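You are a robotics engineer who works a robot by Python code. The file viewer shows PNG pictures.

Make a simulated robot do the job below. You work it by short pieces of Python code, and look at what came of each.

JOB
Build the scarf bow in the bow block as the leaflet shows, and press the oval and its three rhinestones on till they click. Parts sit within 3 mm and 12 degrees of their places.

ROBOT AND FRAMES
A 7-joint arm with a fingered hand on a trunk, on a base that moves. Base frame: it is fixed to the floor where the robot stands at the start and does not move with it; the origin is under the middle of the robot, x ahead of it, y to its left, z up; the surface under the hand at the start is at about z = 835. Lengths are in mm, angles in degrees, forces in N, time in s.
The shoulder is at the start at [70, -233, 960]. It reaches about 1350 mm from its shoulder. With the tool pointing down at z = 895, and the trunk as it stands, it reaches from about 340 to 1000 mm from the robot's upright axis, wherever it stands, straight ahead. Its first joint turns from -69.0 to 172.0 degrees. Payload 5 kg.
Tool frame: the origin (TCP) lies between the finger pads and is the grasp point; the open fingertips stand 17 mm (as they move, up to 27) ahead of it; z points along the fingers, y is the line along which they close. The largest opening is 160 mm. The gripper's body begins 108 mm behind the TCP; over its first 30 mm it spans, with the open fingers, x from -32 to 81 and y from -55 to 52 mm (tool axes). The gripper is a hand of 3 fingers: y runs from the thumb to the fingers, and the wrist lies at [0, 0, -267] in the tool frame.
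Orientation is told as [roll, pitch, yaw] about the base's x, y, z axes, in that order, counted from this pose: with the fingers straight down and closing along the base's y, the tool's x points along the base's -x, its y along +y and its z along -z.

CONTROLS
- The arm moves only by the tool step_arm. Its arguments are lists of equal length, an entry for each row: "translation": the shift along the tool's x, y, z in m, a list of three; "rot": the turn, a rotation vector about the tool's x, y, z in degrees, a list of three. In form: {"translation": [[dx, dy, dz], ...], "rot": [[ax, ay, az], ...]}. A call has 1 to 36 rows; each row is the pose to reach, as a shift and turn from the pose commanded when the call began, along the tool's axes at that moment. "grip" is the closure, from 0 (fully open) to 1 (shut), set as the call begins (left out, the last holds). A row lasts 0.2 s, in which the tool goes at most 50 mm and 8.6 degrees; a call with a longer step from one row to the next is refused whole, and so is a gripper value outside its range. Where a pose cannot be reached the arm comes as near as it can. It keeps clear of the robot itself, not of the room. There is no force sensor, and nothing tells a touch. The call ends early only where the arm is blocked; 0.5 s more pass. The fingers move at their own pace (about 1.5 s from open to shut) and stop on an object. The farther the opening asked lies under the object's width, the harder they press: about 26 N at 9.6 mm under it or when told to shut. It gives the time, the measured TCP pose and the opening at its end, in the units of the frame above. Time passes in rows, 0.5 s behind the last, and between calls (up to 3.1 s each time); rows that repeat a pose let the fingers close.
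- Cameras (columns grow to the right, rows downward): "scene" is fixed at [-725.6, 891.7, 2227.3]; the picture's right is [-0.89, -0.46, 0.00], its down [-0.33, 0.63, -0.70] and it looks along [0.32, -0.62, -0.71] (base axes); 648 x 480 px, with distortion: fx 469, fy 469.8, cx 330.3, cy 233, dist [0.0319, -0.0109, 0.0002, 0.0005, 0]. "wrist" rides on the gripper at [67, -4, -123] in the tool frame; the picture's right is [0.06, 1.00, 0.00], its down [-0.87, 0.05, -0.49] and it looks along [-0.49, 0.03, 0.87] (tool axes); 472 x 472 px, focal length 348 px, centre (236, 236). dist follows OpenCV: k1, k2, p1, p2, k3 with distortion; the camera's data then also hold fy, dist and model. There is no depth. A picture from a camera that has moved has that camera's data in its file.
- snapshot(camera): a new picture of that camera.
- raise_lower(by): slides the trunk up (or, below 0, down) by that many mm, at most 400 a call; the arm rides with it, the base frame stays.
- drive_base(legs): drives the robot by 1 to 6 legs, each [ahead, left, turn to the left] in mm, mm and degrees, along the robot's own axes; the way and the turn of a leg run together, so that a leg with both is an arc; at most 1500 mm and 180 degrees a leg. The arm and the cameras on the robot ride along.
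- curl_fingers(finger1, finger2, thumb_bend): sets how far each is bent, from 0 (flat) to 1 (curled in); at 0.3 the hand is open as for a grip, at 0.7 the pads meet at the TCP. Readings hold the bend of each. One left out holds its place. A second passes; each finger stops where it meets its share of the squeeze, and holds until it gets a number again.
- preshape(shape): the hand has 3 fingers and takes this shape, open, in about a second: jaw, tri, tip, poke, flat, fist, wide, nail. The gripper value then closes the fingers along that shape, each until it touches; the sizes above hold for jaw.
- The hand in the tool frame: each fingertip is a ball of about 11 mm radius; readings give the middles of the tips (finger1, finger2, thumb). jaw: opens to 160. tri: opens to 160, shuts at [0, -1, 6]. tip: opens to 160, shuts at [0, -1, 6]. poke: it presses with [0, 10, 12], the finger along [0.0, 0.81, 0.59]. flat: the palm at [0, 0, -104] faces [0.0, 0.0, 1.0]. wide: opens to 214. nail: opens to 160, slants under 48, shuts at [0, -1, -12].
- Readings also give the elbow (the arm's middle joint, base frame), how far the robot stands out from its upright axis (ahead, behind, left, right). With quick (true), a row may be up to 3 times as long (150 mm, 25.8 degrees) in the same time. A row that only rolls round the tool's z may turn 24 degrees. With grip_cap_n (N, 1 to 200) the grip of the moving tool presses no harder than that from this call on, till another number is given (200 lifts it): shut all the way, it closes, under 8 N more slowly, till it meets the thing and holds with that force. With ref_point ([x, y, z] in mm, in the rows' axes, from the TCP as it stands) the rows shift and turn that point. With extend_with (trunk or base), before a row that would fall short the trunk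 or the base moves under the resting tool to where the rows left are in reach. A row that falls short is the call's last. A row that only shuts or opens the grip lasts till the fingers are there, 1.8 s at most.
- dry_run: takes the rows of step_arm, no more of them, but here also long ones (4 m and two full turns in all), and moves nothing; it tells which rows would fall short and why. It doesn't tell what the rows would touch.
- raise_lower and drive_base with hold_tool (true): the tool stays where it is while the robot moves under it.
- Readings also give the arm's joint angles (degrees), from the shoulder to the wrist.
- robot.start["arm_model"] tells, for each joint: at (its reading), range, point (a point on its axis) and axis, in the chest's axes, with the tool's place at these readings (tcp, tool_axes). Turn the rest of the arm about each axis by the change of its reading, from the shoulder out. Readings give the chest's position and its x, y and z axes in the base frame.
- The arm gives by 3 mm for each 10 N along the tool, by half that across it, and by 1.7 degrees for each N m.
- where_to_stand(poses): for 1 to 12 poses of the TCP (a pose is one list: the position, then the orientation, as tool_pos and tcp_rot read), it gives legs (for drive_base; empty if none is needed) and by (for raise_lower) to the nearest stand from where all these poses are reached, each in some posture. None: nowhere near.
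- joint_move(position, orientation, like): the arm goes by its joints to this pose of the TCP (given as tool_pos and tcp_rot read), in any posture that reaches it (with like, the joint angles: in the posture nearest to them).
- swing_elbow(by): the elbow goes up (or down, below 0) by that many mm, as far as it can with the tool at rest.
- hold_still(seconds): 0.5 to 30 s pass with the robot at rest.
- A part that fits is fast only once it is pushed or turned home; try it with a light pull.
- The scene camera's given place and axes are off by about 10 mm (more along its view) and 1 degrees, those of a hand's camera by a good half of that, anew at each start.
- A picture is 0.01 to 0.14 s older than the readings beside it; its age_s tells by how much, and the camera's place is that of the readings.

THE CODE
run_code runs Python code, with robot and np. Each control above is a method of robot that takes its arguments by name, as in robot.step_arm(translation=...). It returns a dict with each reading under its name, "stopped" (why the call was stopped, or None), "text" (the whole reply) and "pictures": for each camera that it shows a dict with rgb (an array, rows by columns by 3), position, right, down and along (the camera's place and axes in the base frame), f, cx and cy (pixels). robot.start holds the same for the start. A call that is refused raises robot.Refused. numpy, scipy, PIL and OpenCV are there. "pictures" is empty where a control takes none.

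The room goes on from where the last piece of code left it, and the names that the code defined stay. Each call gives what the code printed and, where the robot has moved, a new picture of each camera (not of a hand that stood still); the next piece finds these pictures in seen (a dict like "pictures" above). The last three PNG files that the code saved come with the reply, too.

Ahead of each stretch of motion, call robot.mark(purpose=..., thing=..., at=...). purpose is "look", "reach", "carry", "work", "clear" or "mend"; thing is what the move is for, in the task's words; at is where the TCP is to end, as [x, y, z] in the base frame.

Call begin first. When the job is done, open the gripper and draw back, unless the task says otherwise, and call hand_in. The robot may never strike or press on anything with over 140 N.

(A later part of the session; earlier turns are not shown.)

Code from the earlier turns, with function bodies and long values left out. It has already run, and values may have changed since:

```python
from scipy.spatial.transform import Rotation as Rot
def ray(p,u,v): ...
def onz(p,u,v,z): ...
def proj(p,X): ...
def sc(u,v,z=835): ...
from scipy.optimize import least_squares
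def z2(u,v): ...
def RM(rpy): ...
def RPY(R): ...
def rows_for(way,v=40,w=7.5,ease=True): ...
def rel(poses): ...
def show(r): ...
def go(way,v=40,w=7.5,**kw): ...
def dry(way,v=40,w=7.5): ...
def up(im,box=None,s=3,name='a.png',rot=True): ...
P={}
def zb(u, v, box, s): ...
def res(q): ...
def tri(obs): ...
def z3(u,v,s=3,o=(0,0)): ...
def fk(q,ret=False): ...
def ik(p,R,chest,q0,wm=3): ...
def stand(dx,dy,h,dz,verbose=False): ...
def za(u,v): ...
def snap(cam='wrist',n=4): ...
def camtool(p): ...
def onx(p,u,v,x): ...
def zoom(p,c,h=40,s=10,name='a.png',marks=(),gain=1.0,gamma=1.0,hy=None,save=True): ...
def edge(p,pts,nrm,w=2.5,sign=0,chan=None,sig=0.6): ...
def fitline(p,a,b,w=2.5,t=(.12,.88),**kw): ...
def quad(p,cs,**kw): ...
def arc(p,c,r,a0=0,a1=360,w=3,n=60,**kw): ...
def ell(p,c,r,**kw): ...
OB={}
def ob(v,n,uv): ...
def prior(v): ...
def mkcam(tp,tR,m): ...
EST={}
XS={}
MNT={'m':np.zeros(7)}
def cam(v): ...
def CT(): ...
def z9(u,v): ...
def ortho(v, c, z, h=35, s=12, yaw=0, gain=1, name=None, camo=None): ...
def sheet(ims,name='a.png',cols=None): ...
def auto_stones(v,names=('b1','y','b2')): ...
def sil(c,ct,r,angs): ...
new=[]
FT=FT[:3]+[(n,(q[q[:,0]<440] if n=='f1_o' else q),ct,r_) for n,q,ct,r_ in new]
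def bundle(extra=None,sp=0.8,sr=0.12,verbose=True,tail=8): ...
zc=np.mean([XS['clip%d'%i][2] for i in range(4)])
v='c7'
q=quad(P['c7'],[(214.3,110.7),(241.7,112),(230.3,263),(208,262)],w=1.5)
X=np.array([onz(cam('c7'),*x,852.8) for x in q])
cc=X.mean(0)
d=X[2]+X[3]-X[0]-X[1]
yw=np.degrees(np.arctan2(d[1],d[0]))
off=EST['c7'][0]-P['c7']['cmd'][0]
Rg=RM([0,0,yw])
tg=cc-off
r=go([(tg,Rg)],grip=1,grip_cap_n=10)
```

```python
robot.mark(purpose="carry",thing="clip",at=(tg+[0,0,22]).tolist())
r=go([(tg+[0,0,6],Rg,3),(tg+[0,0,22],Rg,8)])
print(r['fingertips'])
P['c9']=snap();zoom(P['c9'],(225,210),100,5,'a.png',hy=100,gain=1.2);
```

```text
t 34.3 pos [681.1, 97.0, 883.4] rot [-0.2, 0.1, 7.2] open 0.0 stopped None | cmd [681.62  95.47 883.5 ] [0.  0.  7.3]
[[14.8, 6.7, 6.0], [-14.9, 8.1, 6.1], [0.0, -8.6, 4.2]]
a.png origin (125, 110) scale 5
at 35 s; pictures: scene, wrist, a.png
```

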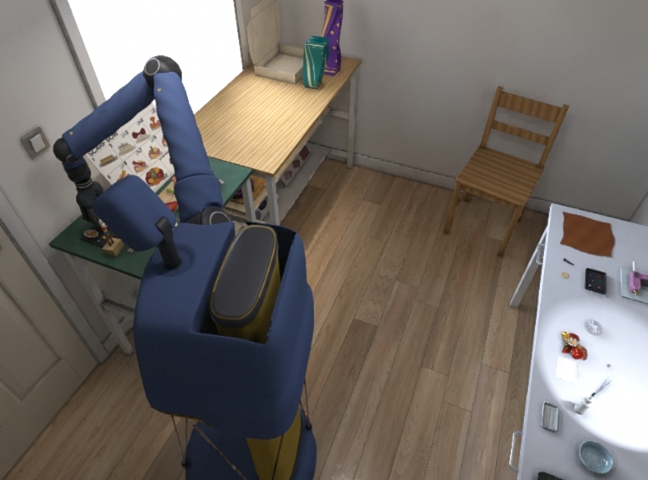

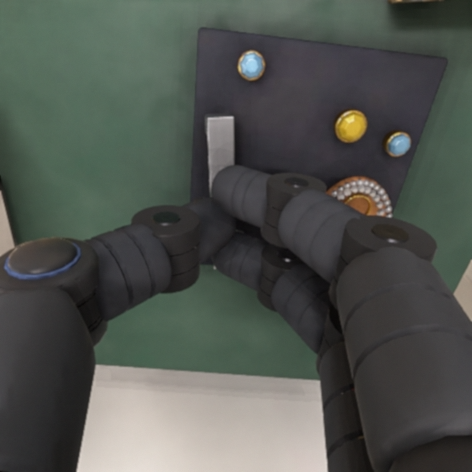

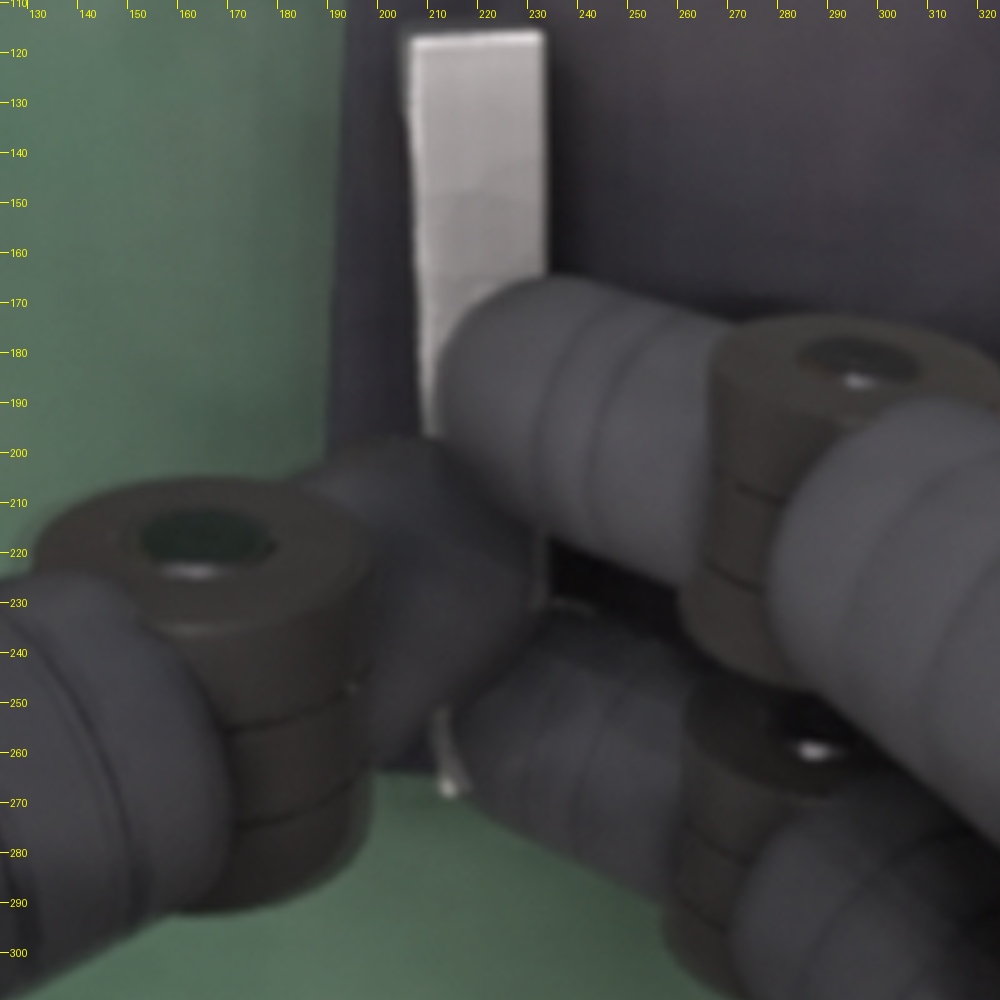

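```python
robot.mark(purpose="mend",thing="clip",at=(tg+[0,0,34]).tolist())
r=go([(tg+[0,0,22],Rg),(tg+[0,0,34],Rg,4)],grip=0.865)
v='c10';P[v]=snap();auto_stones(v)
zoom(P[v],(225,190),120,4,'a.png',hy=120,gain=1.2);print(r['fingertips'])
```

```text
t 36.6 pos [680.4, 97.4, 896.5] rot [-0.1, 0.1, 7.2] open 21.0 stopped None | cmd [681.62  95.47 895.5 ] [0.  0.  7.3]
c10 b1 [247.58  61.88] [247.94  62.37] (24.84714126586914, 27.50960922241211)
c10 y [341.27 119.28] [341.47 119.67] (27.657350540161133, 32.11213684082031)
c10 b2 [385.89 136.24] [386.52 136.44] (20.66751480102539, 24.26194190979004)
a.png origin (105, 70) scale 4
[[14.5, 21.1, 5.9], [-15.2, 21.1, 6.9], [0.5, -23.6, 3.9]]
at 37 s; pictures: scene, wrist, a.png
```

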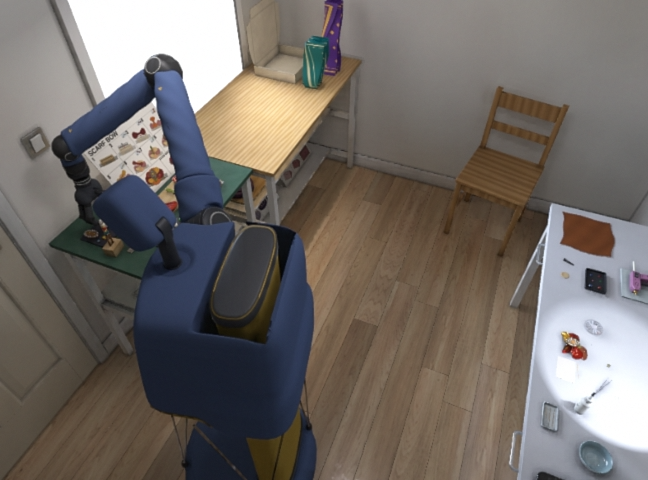

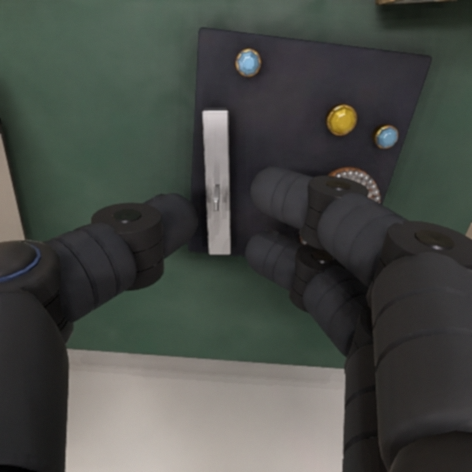

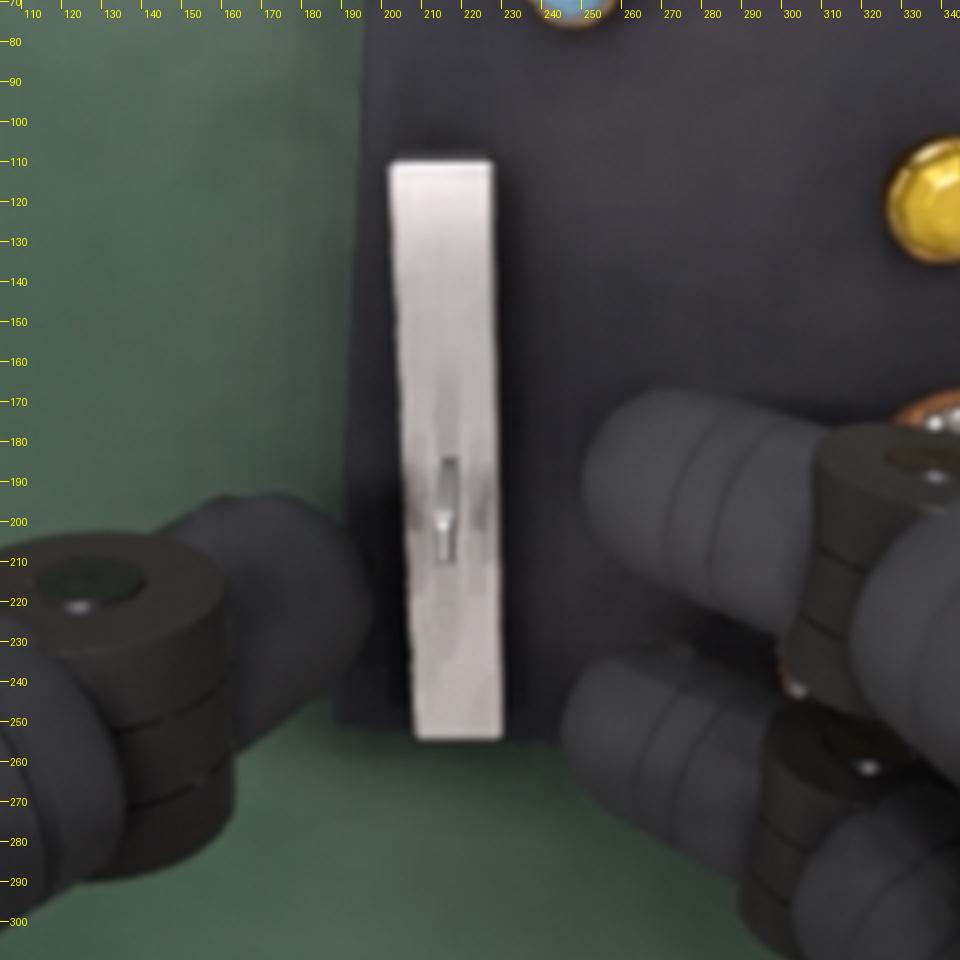

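```python
ob('c10','matA',(199.5,27.5))
OB['matA'].pop('c10')
bundle(tail=1)
def clip_pose(v,cs,z,camo=None):
    q=quad(P[v],cs,w=1.5);c=camo or cam(v)
    X=np.array([onz(c,*x,z) for x in q]);d=X[2]+X[3]-X[0]-X[1]
    return X.mean(0),np.degrees(np.arctan2(d[1],d[0])),np.linalg.norm(d)/2,q
cc,yw,L,q=clip_pose('c10',[(202,110),(228,109.7),(230.3,254),(208.3,254.3)],852.8);print(cc,yw,L)
u=np.array([np.cos(np.radians(yw)),np.sin(np.radians(yw)),0])
print('base near',(onz(cam('c10'),217,184,852.8)-cc)@u)
for z in (868,870,872,874,876): print(z,(onz(cam('c10'),215.7,200.3,z)-cc)@u,(onz(cam('c10'),216,210.8,z)-cc)@u)
print(tri([(cam('c2'),(234.4,182.5)),(cam('c3'),(221,204)),(cam('hi'),(29.9,263)),(cam('c4'),(220.5,238.5))]))
```

```text
mount [ 2.96  4.53 -4.86 -0.22  0.4   0.36 -0.  ] +- [0.46 0.48 0.55 0.16 0.13 0.11 0.1 ] cost 38.6
tabc [817.41 262.8  833.65] max err 1.2 hi
c10 est-cmd [-0.93  2.06  0.78] [-0.2   0.05 -0.06]
[681.8   94.52 852.8 ] 10.847513194167242 80.55343179549266
base near -3.277252593090212
868 -0.7218635710256093 4.952134765853567
870 -1.6050143889482982 3.9965353170939824
872 -2.4881652068709847 3.0409358683345067
874 -3.371316024793674 2.0853364195750332
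876 -4.254466842716362 1.12973697081556
(array([680.22, 101.09, 872.17]), [array([-0.27, -1.07]), array([-0.28, -1.28]), array([0.03, 0.82]), array([ 0.02, -0.13])])
at 37 s; pictures: none, as the robot has not moved
```

```python
OFFL=np.array([-0.9,1.4,0.7])
Rg=RM([0,0,yw-40]);tg=cc-Rg@[8.1,0.2,0];tg[2]=871.8;tg=tg-OFFL;print(tg)
robot.mark(purpose="mend",thing="clip",at=tg.tolist())
r=go([(tg+[0,0,22],Rg),(tg+[0,0,4],Rg,9),(tg,Rg,4)])
v='c11';P[v]=snap()
zoom(P[v],(225,200),110,5,'a.png',hy=100,gain=1.2,marks=[proj(cam(v),cc+[0,0,19.2])]);print(r['fingertips'])
print(cam(v)['position'],prior(v)[1].T@(cc+[0,0,19.2]-prior(v)[0]))
```

```text
[689.68  89.   871.1 ]
t 38.7 pos [688.8, 91.3, 873.2] rot [-0.3, 0.0, -29.1] open 21.0 stopped None | cmd [689.68  89.   871.1 ] [  0.     0.   -29.15]
a.png origin (115, 100) scale 5
[[14.5, 21.1, 5.9], [-15.2, 21.1, 6.9], [0.5, -23.6, 3.9]]
[ 628.06  125.69 1001.6 ] [7.64 0.44 1.34]
at 39 s; pictures: scene, wrist, a.png
```

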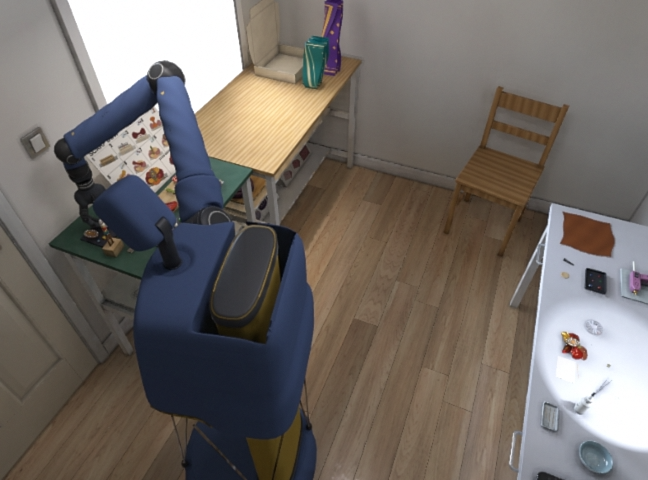

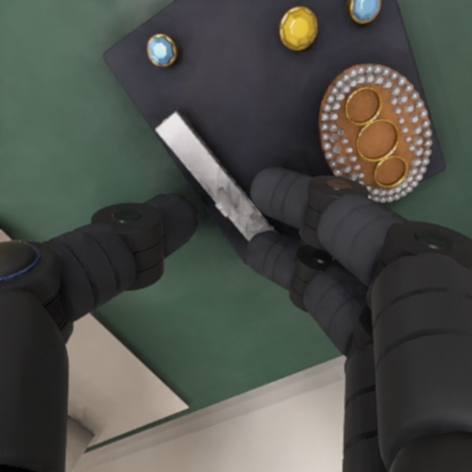

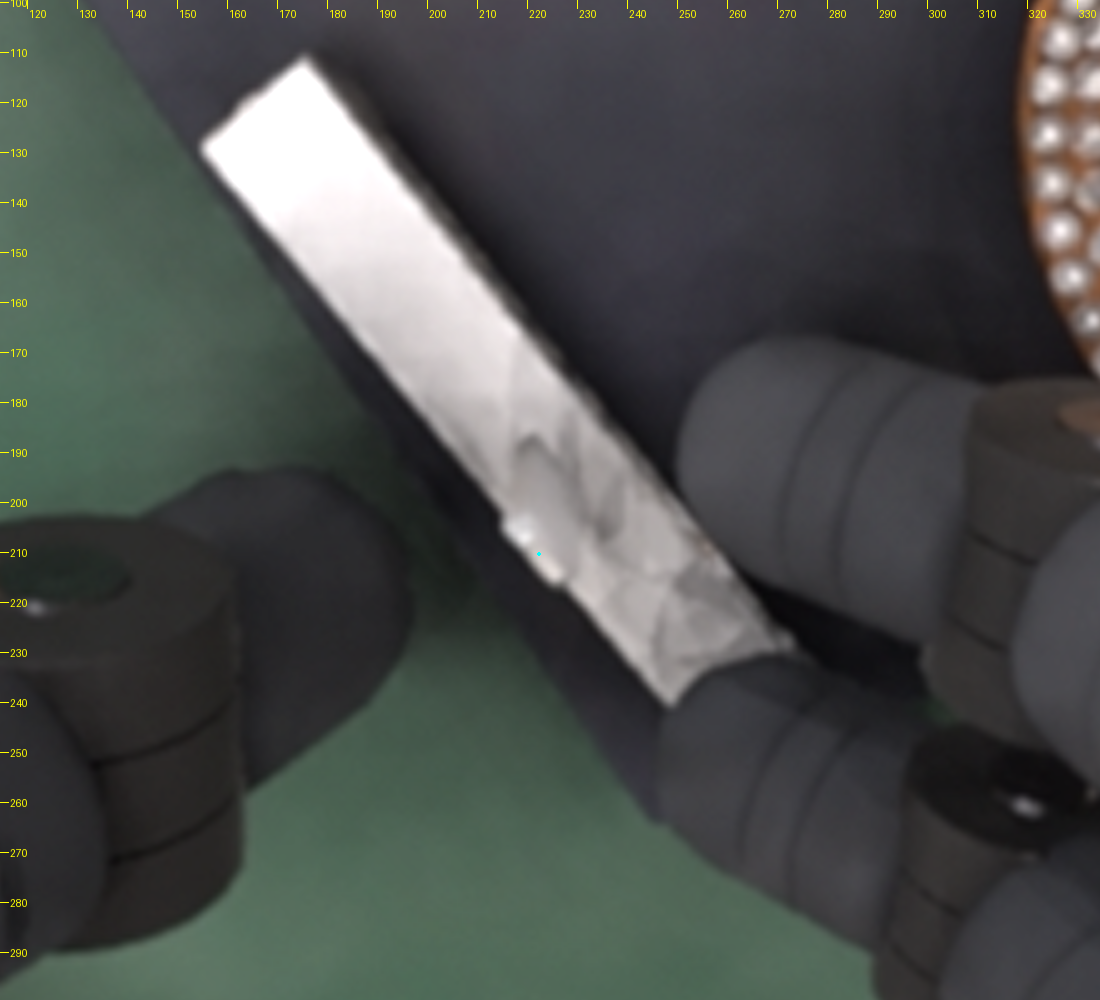

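```python
v='c11';auto_stones(v,('b1','y'))
ob(v,'matA',(102.5,54.5))
zoom(P[v],(375,135),75,7,'a.png',gain=1.1);zoom(P[v],(120,60),30,12,'b.png',gain=1.5)
bundle(tail=2)
print(r['chest position'],r['chest axes'])
```

```text
c11 b1 [160.13  50.06] [161.26  50.  ] (28.396150588989258, 33.24531936645508)
c11 y [297.06  28.47] [298.11  28.04] (37.241676330566406, 44.26016616821289)
a.png origin (300, 60) scale 7
b.png origin (90, 30) scale 12
mount [ 2.94  4.52 -4.8  -0.23  0.41  0.36 -0.01] +- [0.46 0.48 0.53 0.16 0.13 0.11 0.1 ] cost 39.2
tabc [817.48 262.91 833.61] max err 1.3 hi
c10 est-cmd [-0.91  2.11  0.78] [-0.2   0.05 -0.05]
c11 est-cmd [-1.53  1.05  2.3 ] [-0.23  0.13 -0.02]
[-115.2, 388.6, 1207.7] [[0.9491, 0.3148, -0.0036], [-0.3148, 0.9491, 0.0055], [0.0051, -0.0041, 1.0]]
at 39 s; pictures: a.png, b.png
```

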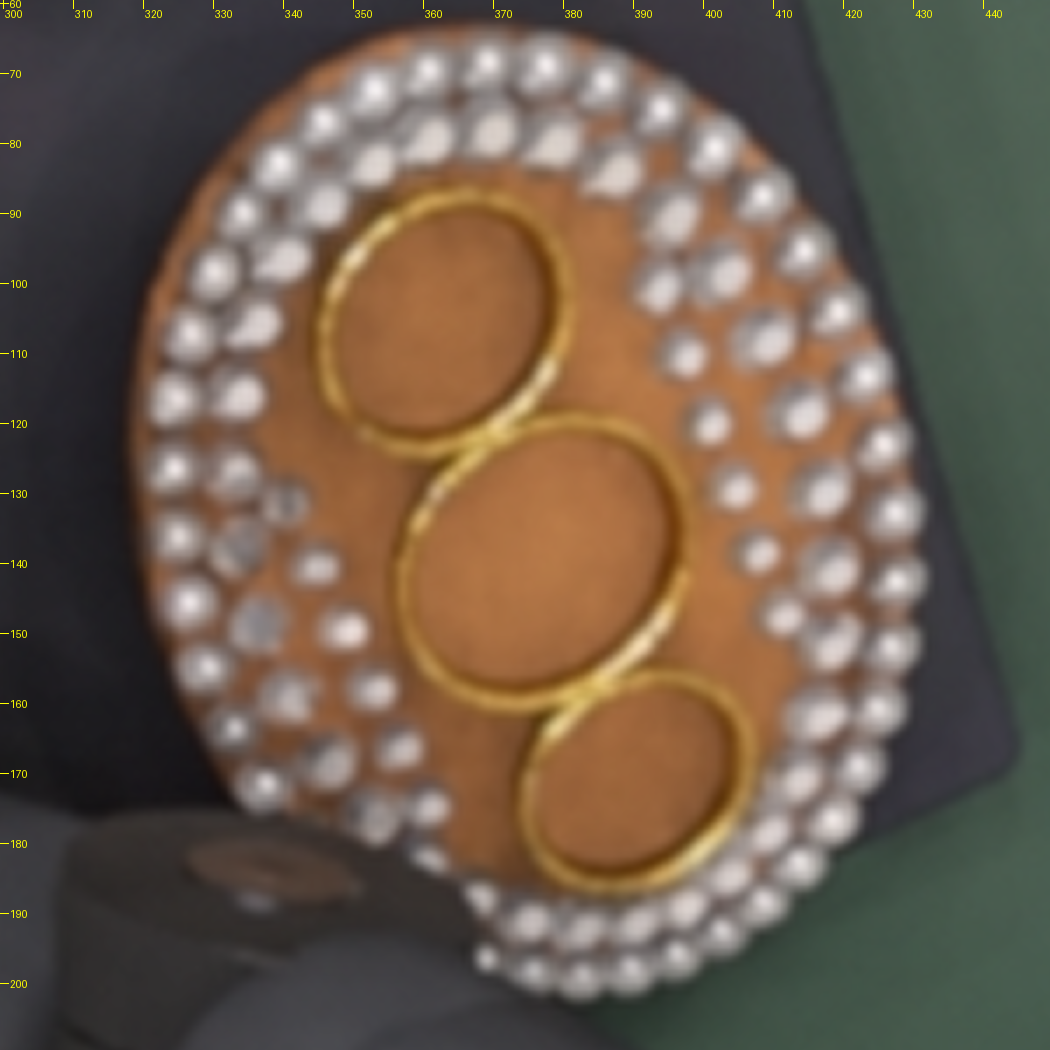

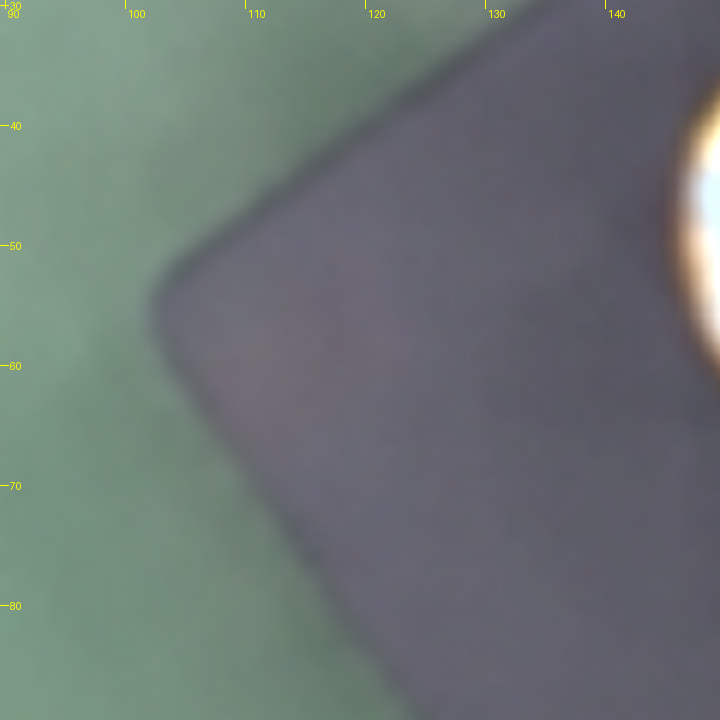

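```python
tg=tg+[0.3,0,-1.1]
r=go([(tg,Rg)]*8,grip=1,grip_cap_n=10);print(r['fingertips'])
P['c12']=snap()
robot.mark(purpose="carry",thing="clip",at=(tg+[0,0,22]).tolist())
r=go([(tg+[0,0,6],Rg,3),(tg+[0,0,22],Rg,8)]);print(r['fingertips'])
P['c13']=snap()
sheet([zoom(P[v],(225,190),90,4,save=False,gain=1.2,hy=100) for v in('c12','c13')])
```

```text
t 40.4 pos [689.4, 90.1, 870.7] rot [-0.3, 0.0, -29.1] open 0.2 stopped None | cmd [689.98  89.   870.  ] [  0.     0.   -29.15]
[[15.5, 6.8, 5.5], [-14.5, 3.4, 6.2], [-0.3, -7.4, 3.4]]
t 41.6 pos [687.2, 90.4, 893.9] rot [-0.2, 0.0, -29.1] open 0.2 stopped None | cmd [689.98  89.   892.  ] [  0.     0.   -29.15]
[[15.5, 6.8, 5.5], [-14.5, 3.4, 6.2], [-0.3, -7.4, 3.4]]
at 42 s; pictures: scene, wrist, a.png
```

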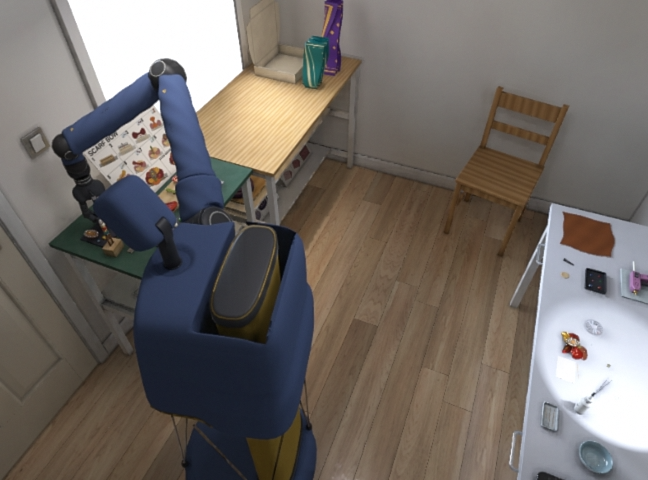

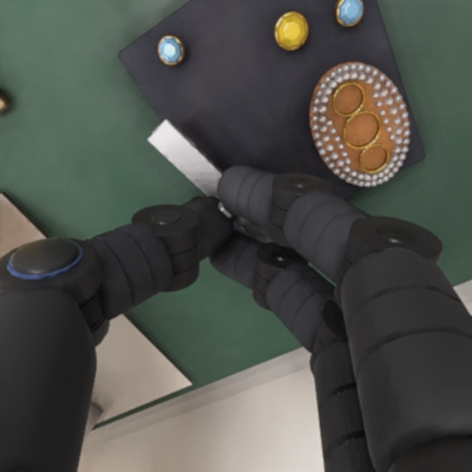

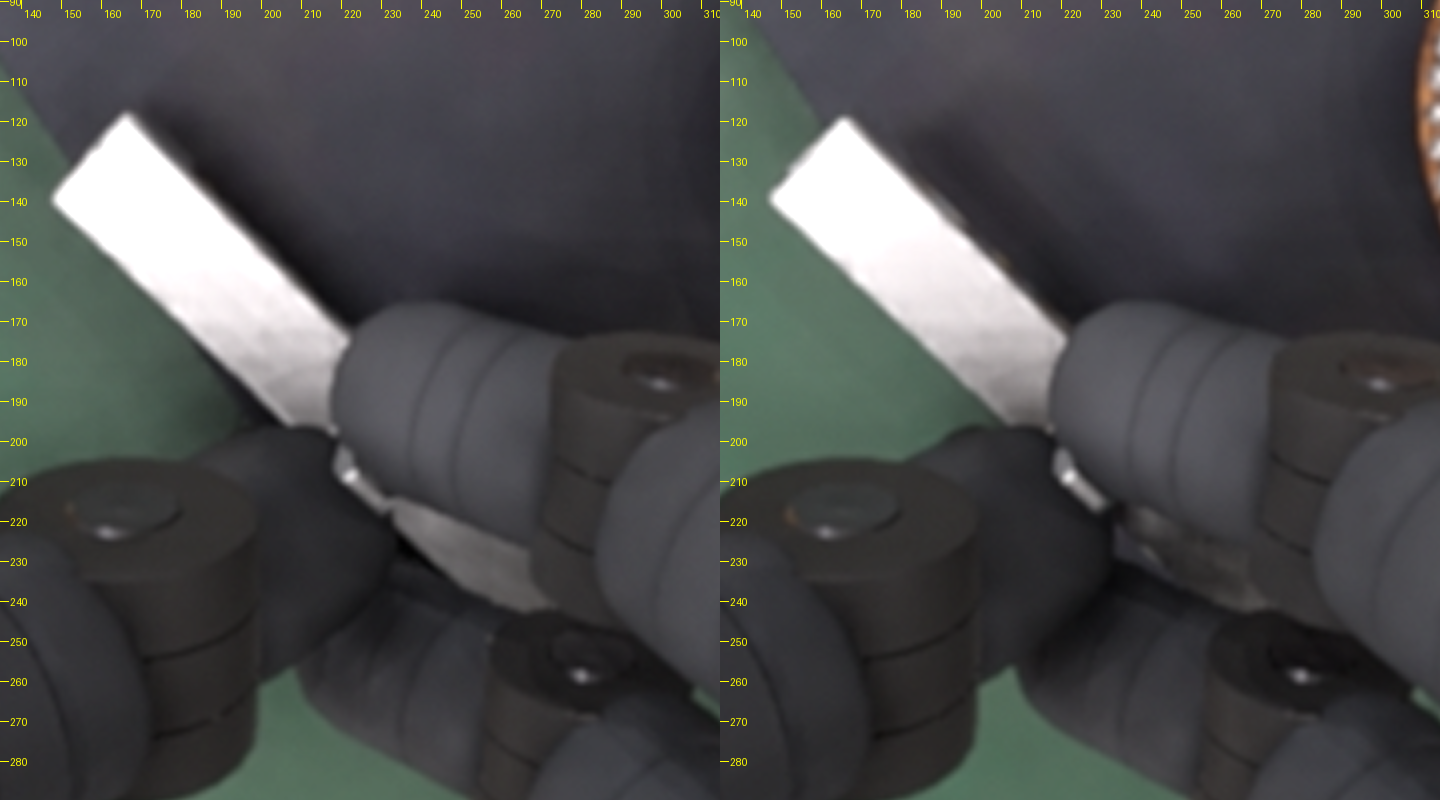

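```python
for v in('c12','c13'): auto_stones(v,('b1','y'))
bundle(tail=2)
C=CT();zt=EST['c12'][0][2]-852.8;print('clip top tool z',zt)
def held_clip(v,zt,e=((166,117.7),(147.3,139.5),(220,173),(205,194))):
    p=P[v]
    L0=fitline(p,e[0],e[1],w=2);L1=fitline(p,e[0],e[2],w=2);L2=fitline(p,e[1],e[3],w=2)
    def x(a,b): o=np.cross(a,b);return o[:2]/o[2]
    A,B=x(L0,L1),x(L0,L2);A2,B2=x(L1,[0,1,-e[2][1]]),x(L2,[0,1,-e[3][1]])
    A,B,A2,B2=[onz(C,*q,zt) for q in(A,B,A2,B2)]
    d1=(A2-A)/np.linalg.norm(A2-A);d2=(B2-B)/np.linalg.norm(B2-B);d=(d1+d2)/np.linalg.norm(d1+d2)
    print(v,'w',np.linalg.norm(A-B),'ang',np.degrees(np.arctan2(d1[1],d1[0])),np.degrees(np.arctan2(d2[1],d2[0])),'centre',(A+B)/2+d*40.25)
    return (A+B)/2+d*40.25,d
for v in('c12','c13'): hc,hd=held_clip(v,zt)
print('post top',onz(C,225,211.5,zt-19.3))
b=quad(P['blk1'],[z3(228,282),z3(669,272),z3(673,420),z3(249,429)],w=1.5)
pk=quad(P['blk1'],[z3(275,324),z3(632,314),z3(634,380),z3(283,388)],w=1.2)
for z in (860,865,870):
    X=np.array([onz(cam('blk1'),*q,z) for q in b]);d=X[1]+X[2]-X[0]-X[3];print(z,X.mean(0),np.degrees(np.arctan2(d[1],d[0])),np.linalg.norm(d)/2,np.linalg.norm(X[3]+X[2]-X[0]-X[1])/2)
for i in range(4): ob('blk1','blk%d'%i,b[i])
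```

```text
c12 b1 [160.49  48.09] [161.28  49.93] (28.67730140686035, 33.25929260253906)
c12 y [299.58  26.13] [299.26  28.04] (37.60516357421875, 44.68600082397461)
c13 b1 [168.97  50.3 ] [169.96  49.64] (24.571456909179688, 29.222187042236328)
c13 y [289.98  31.24] [291.02  30.59] (33.09966278076172, 38.75141906738281)
mount [ 2.94  4.49 -4.78 -0.23  0.41  0.36 -0.01] +- [0.46 0.47 0.52 0.16 0.13 0.11 0.1 ] cost 39.9
tabc [817.61 262.97 833.52] max err 1.3 hi
c12 est-cmd [-1.77  0.93  1.74] [-0.17  0.15  0.05]
c13 est-cmd [-2.27  1.17  0.88] [-0.14  0.06  0.06]
clip top tool z 18.93986950097974
c12 w 12.034609551105525 ang 133.4112376294915 133.84080140079985 centre [ 7.11  0.6  18.94]
c13 w 11.911982782432116 ang 132.8062372795865 133.44369946965622 centre [ 7.24  0.61 18.94]
post top [ 7.96  1.46 -0.36]
860 [ 434.68 -286.07  860.  ] 94.5153068132066 102.84295300136614 33.170271308482704
865 [ 434.53 -285.05  865.  ] 94.51530681320665 100.88260260937996 32.53799313614154
870 [ 434.38 -284.03  870.  ] 94.51530681320664 98.92225221739386 31.905714963800396
at 42 s; pictures: none, as the robot has not moved
```

```python
HC=np.array([7.2,0.6,18.9]);Rb=RM([0,0,47.7]);BC=np.array([434.5,-284.6,867])
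tb=BC-Rb@HC
way=[((672,78,945),RM([0,0,-24]),30),((560,-20,965),RM([0,0,2]),45),((tb[0]+15,tb[1]+40,950),RM([0,0,42]),48),((tb[0],tb[1],925),Rb,22)]
d=dry(way)
if 'every row' in d['text']:
    robot.mark(purpose="carry",thing="clip",at=[tb[0],tb[1],925])
    r=go(way);print(r['joint angles'],r['fingertips'])
    P['b1']=snap();up(P['b1']['rgb'],None,3,rot=False)
```

```text
every row is in reach
fingertips at the last pose, as now bent (base frame): [[423.0, -284.0, 921.0], [445.0, -264.0, 920.0], [443.0, -282.0, 923.0]]
t 45.4 pos [437.2, -277.0, 926.6] rot [-0.2, 0.0, 47.5] open 0.2 stopped None | cmd [ 439.79 -279.68  925.  ] [ 0.   0.  47.7]
[24.1, 128.0, -54.3, 116.2, -53.4, 20.1, -21.5] [[15.5, 6.8, 5.5], [-14.5, 3.4, 6.2], [-0.3, -7.4, 3.4]]
at 45 s; pictures: scene, wrist, a.png
```

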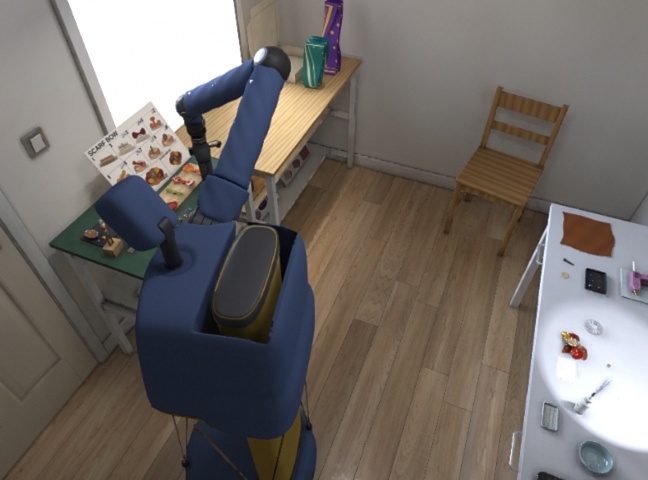

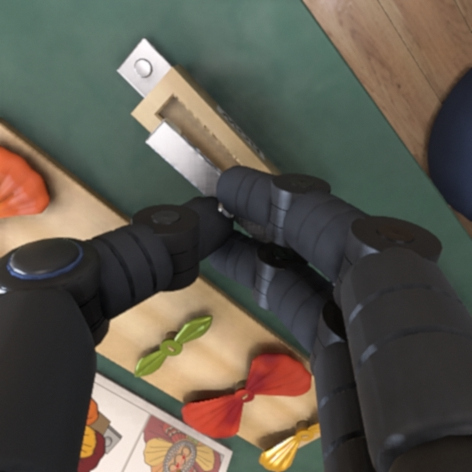

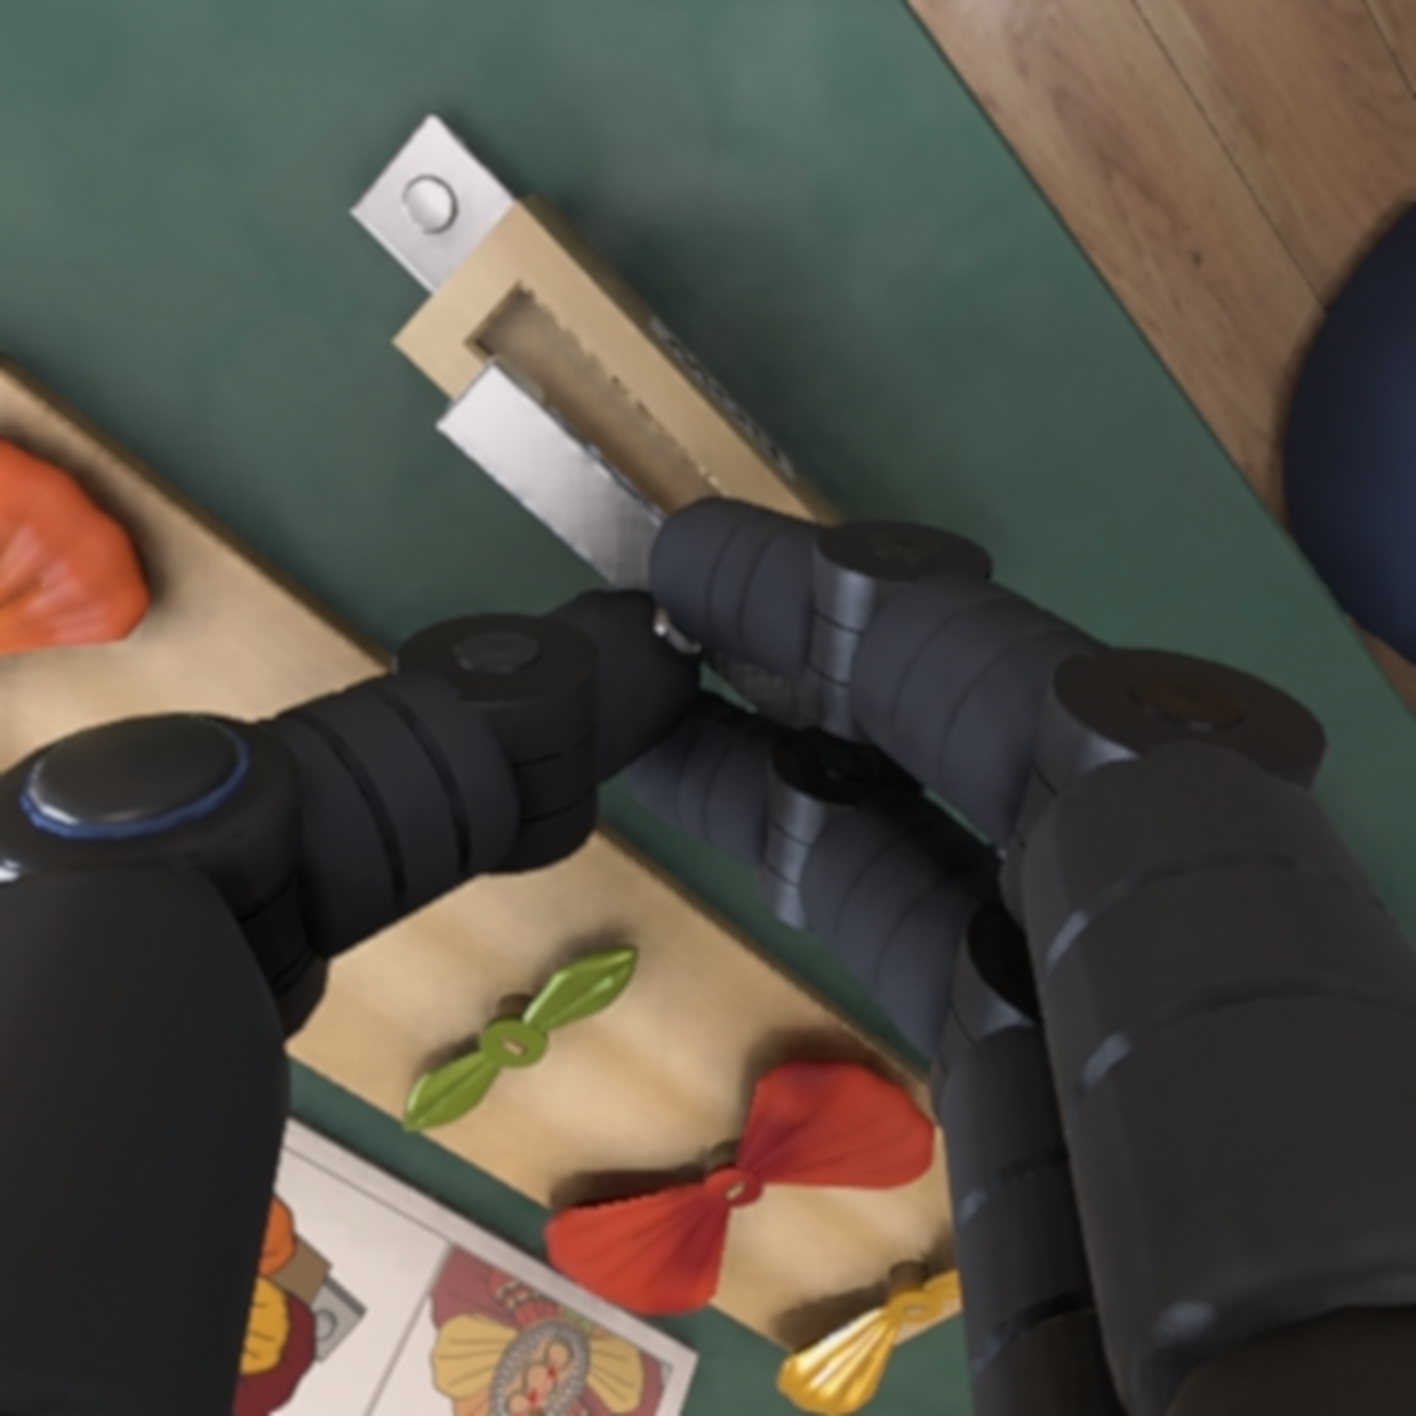

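```python
sheet([zoom(P['b1'],(160,95),55,7,save=False,hy=65),zoom(P['blk1'],(95,118),40,7*55//40,save=False,hy=45)])
zoom(P['b1'],(230,380),100,6,'b.png',hy=85);
```

```text
b.png origin (130, 295) scale 6
at 45 s; pictures: a.png, b.png
```

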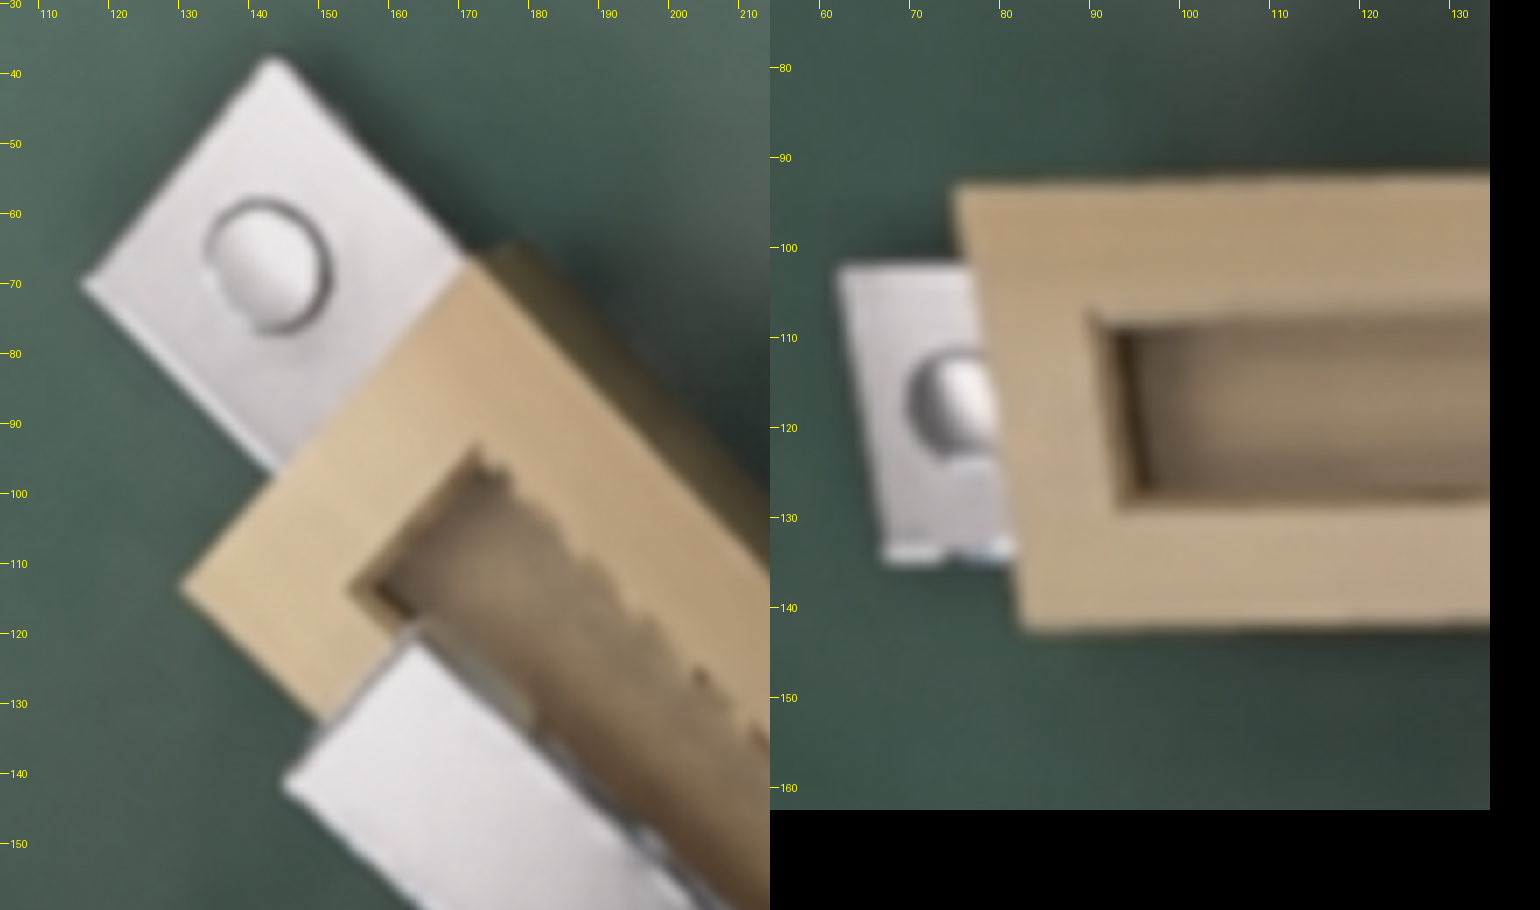

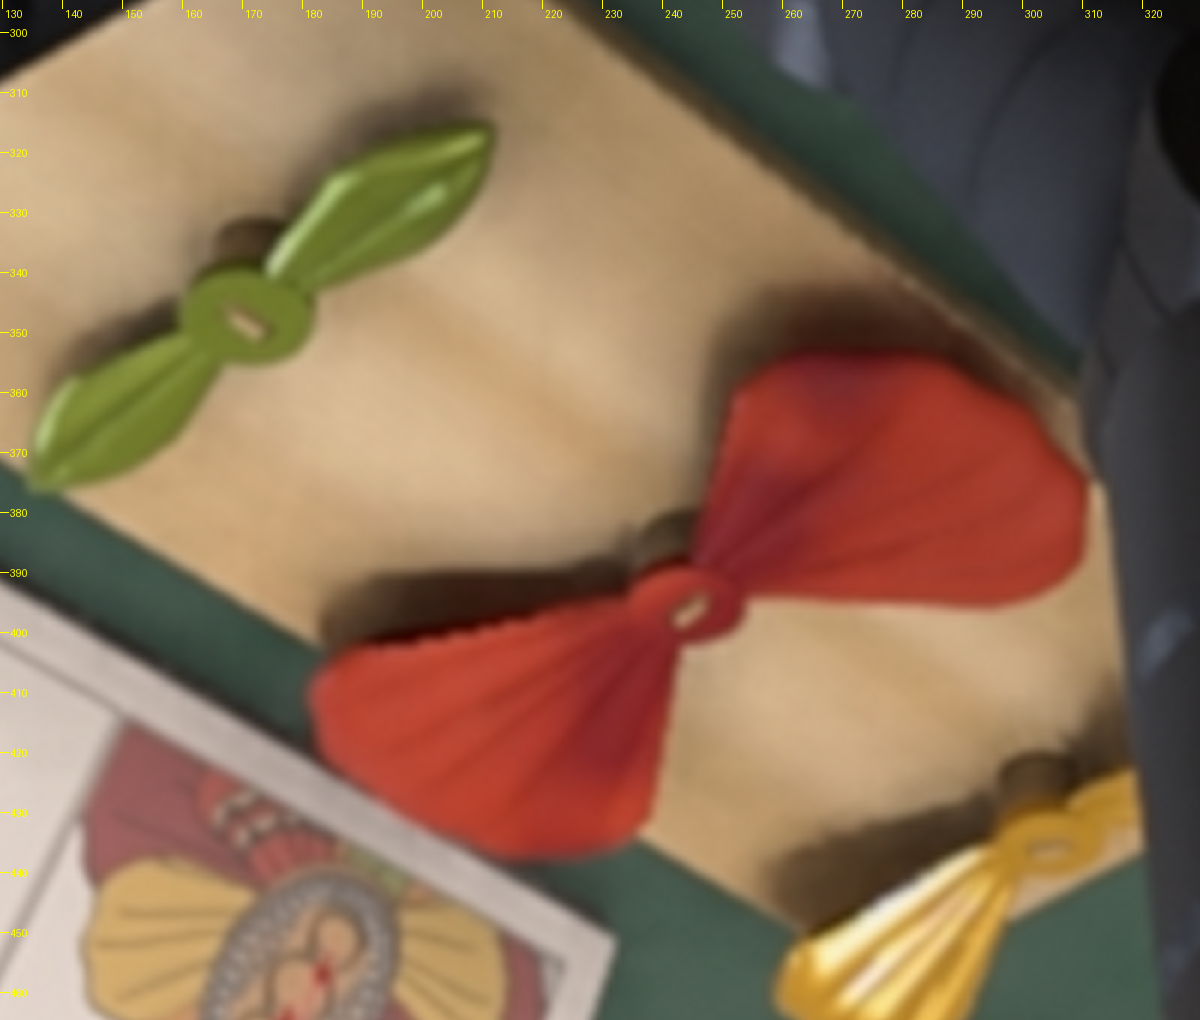

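```python
def X2(a,b): o=np.cross(a,b);return o[:2]/o[2]
p=P['b1']
Le=fitline(p,(171.5,66.5),(130,113),w=1.5);Lf=fitline(p,(171.5,66.5),(262,163),w=2);Lb=fitline(p,(130,113),(151,132.5),w=1.5)
ob('b1','blk0',X2(Le,Lf));ob('b1','blk3',X2(Le,Lb));print(OB['blk0'],OB['blk3'])
T1=fitline(p,(143.5,37.3),(116,70),w=1.5);T2=fitline(p,(143.5,37.3),(171,66),w=1.5);T3=fitline(p,(116,70),(143,97.5),w=1.5)
ob('b1','tab0',X2(T1,T2));ob('b1','tab1',X2(T1,T3));ob('blk1','tab0',(61.8,101.8));ob('blk1','tab1',(67.2,135))
ob('b1','pk0',(172.6,92.5));ob('b1','pk1',(153.8,113.6));ob('blk1','pk0',(89.7,106.8));ob('blk1','pk1',(92.8,129.6))
ob('b1','gtip',(134,376));ob('b1','gtip2',(211.8,315.5));ob('blk1','gtip2',z3(805,703))
ob('b1','ghub',(170.5,348));ob('blk1','ghub',z3(230,520,6,(230,200)));ob('b1','rhub',(244.5,396));ob('blk1','rhub',z3(820,490,6,(230,200)))
ob('b1','leafBL',(232.5,451));ob('b1','grid2',(150.3,414));ob('b1','yhub',(304.3,435.6));ob('c1','yhub',z3(415,22))
bundle(verbose=2,tail=3)
```

```text
{'blk1': array([75.21, 93.07]), 'b1': array([171.99,  66.32])} {'blk1': array([ 83.03, 142.58]), 'b1': array([129.97, 113.16])}
mount [ 2.77  4.29 -4.9  -0.15  0.46  0.31 -0.01] +- [0.41 0.42 0.5  0.13 0.11 0.09 0.1 ] cost 45.8
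clip0 [641.7   89.54 853.46] max err 0.4 c1
clip1 [640.29 101.54 851.01] max err 0.9 c1
clip2 [720.12 113.62 852.22] max err 0.3 hi
clip3 [721.22 100.83 853.38] max err 0.2 c3
b1 [619.89  98.34 849.96] max err 0.1 c1
y [635.96 148.28 849.55] max err 0.5 hi
b2 [639.55 172.66 850.17] max err 0.3 hi
matA [610.33  74.26 840.92] max err 0.4 c1
matB [601.54 183.7  840.03] max err 0.6 c1
leafBL [636.68 -25.6  841.38] max err 0.2 c1
leafRear [825.7   -7.73 841.63] max err 0.2 c1
pb1 [544.39 139.94 875.27] max err 0.1 hi
pb2 [529.56 199.16 873.69] max err 0.2 hi
pb3 [572.95 209.38 874.85] max err 0.4 hi
pb4 [587.84 152.03 871.16] max err 0.0 c1
tabc [817.16 263.01 833.47] max err 1.3 hi
leafBR [ 673.84 -443.69  841.66] max err 0.0 W
woodc [ 648.12 -393.83  841.58] max err 0.1 blk1
grid1 [ 665.9  -284.56  845.39] max err 0.1 blk1
grid2 [ 651.65 -132.74  846.94] max err 0.3 blk1
gtip [ 613.23 -186.19  855.42] max err 0.5 blk1
blk0 [ 421.38 -336.92  863.78] max err 0.0 blk1
blk3 [ 454.18 -334.79  863.07] max err 0.1 blk1
tab0 [ 427.82 -358.07  837.88] max err 0.2 blk1
tab1 [ 451.64 -356.44  837.39] max err 0.2 blk1
pk0 [ 429.65 -328.02  863.31] max err 0.0 blk1
pk1 [ 444.55 -326.81  863.69] max err 0.2 blk1
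gtip2 [ 519.52 -194.41  853.1 ] max err 0.1 b1
ghub [ 566.67 -190.41  854.92] max err 0.0 b1
rhub [ 557.17 -106.17  855.74] max err 0.1 b1
yhub [548.82 -22.14 855.96] max err 0.2 b1
th r 11.55 mean 0.12 sd 0.45
f1 r 9.83 mean -0.16 sd 0.31
f2 r 9.83 mean 0.3 sd 0.36
th_o r 11.55 mean 0.34 sd 0.08
f1_o r 9.83 mean 0.22 sd 0.18
f2_o r 9.83 mean 0.25 sd 0.09
th_t r 11.55 mean -0.47 sd 0.5
f1_t r 9.83 mean -0.19 sd 0.34
f2_t r 9.83 mean -0.42 sd 0.18
c12 est-cmd [-1.74  0.91  1.74] [-0.17  0.15  0.05]
c13 est-cmd [-2.22  1.13  0.89] [-0.14  0.06  0.06]
b1 est-cmd [-1.96  2.77  1.53] [-0.22 -0.12 -0.07]
at 45 s; pictures: none, as the robot has not moved
```

```python
X=np.array([onz(cam('blk1'),*q,863.5) for q in b]);d=X[1]+X[2]-X[0]-X[3];BC=X.mean(0);BY=np.degrees(np.arctan2(d[1],d[0]));print(BC,BY,np.linalg.norm(d)/2)
X=np.array([onz(cam('b1'),*q,863.5) for q in [X2(Le,Lf),X2(Lf,[0,1,-160])]]);d=X[1]-X[0];print(np.degrees(np.arctan2(d[1],d[0])))
C=CT();hc,hd=held_clip('b1',18.9,((164,121.3),(145,141.5),(218,172),(203,193)))
ang=np.degrees(np.arctan2(hd[1],-hd[0]));off=EST['b1'][0]-P['b1']['cmd'][0]
Rb=RM([0,0,BY-ang+0.07]);tb=BC-Rb@hc-off;tb[2]=863.5+18.9+9+5-off[2];print(ang,tb)
robot.mark(purpose="carry",thing="clip",at=tb.tolist())
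r=go([(tb+[0,0,8],Rb,11),(tb,Rb,4)])
P['b2']=snap();zoom(P['b2'],(180,130),90,6,'a.png',hy=100);
```

```text
[ 433.7  -285.21  863.5 ] 94.54635831161254 101.50173864867173
94.58865697992891
b1 w 12.351149491478006 ang 132.5490368619701 131.8484815902909 centre [ 6.72  0.47 18.9 ]
47.80124077386949 [ 440.61 -283.41  894.87]
t 46.9 pos [440.4, -282.3, 896.3] rot [-0.1, 0.1, 46.5] open 0.2 stopped None | cmd [ 440.61 -283.41  894.87] [ 0.    0.   46.82]
a.png origin (90, 30) scale 6
at 47 s; pictures: scene, wrist, a.png
```

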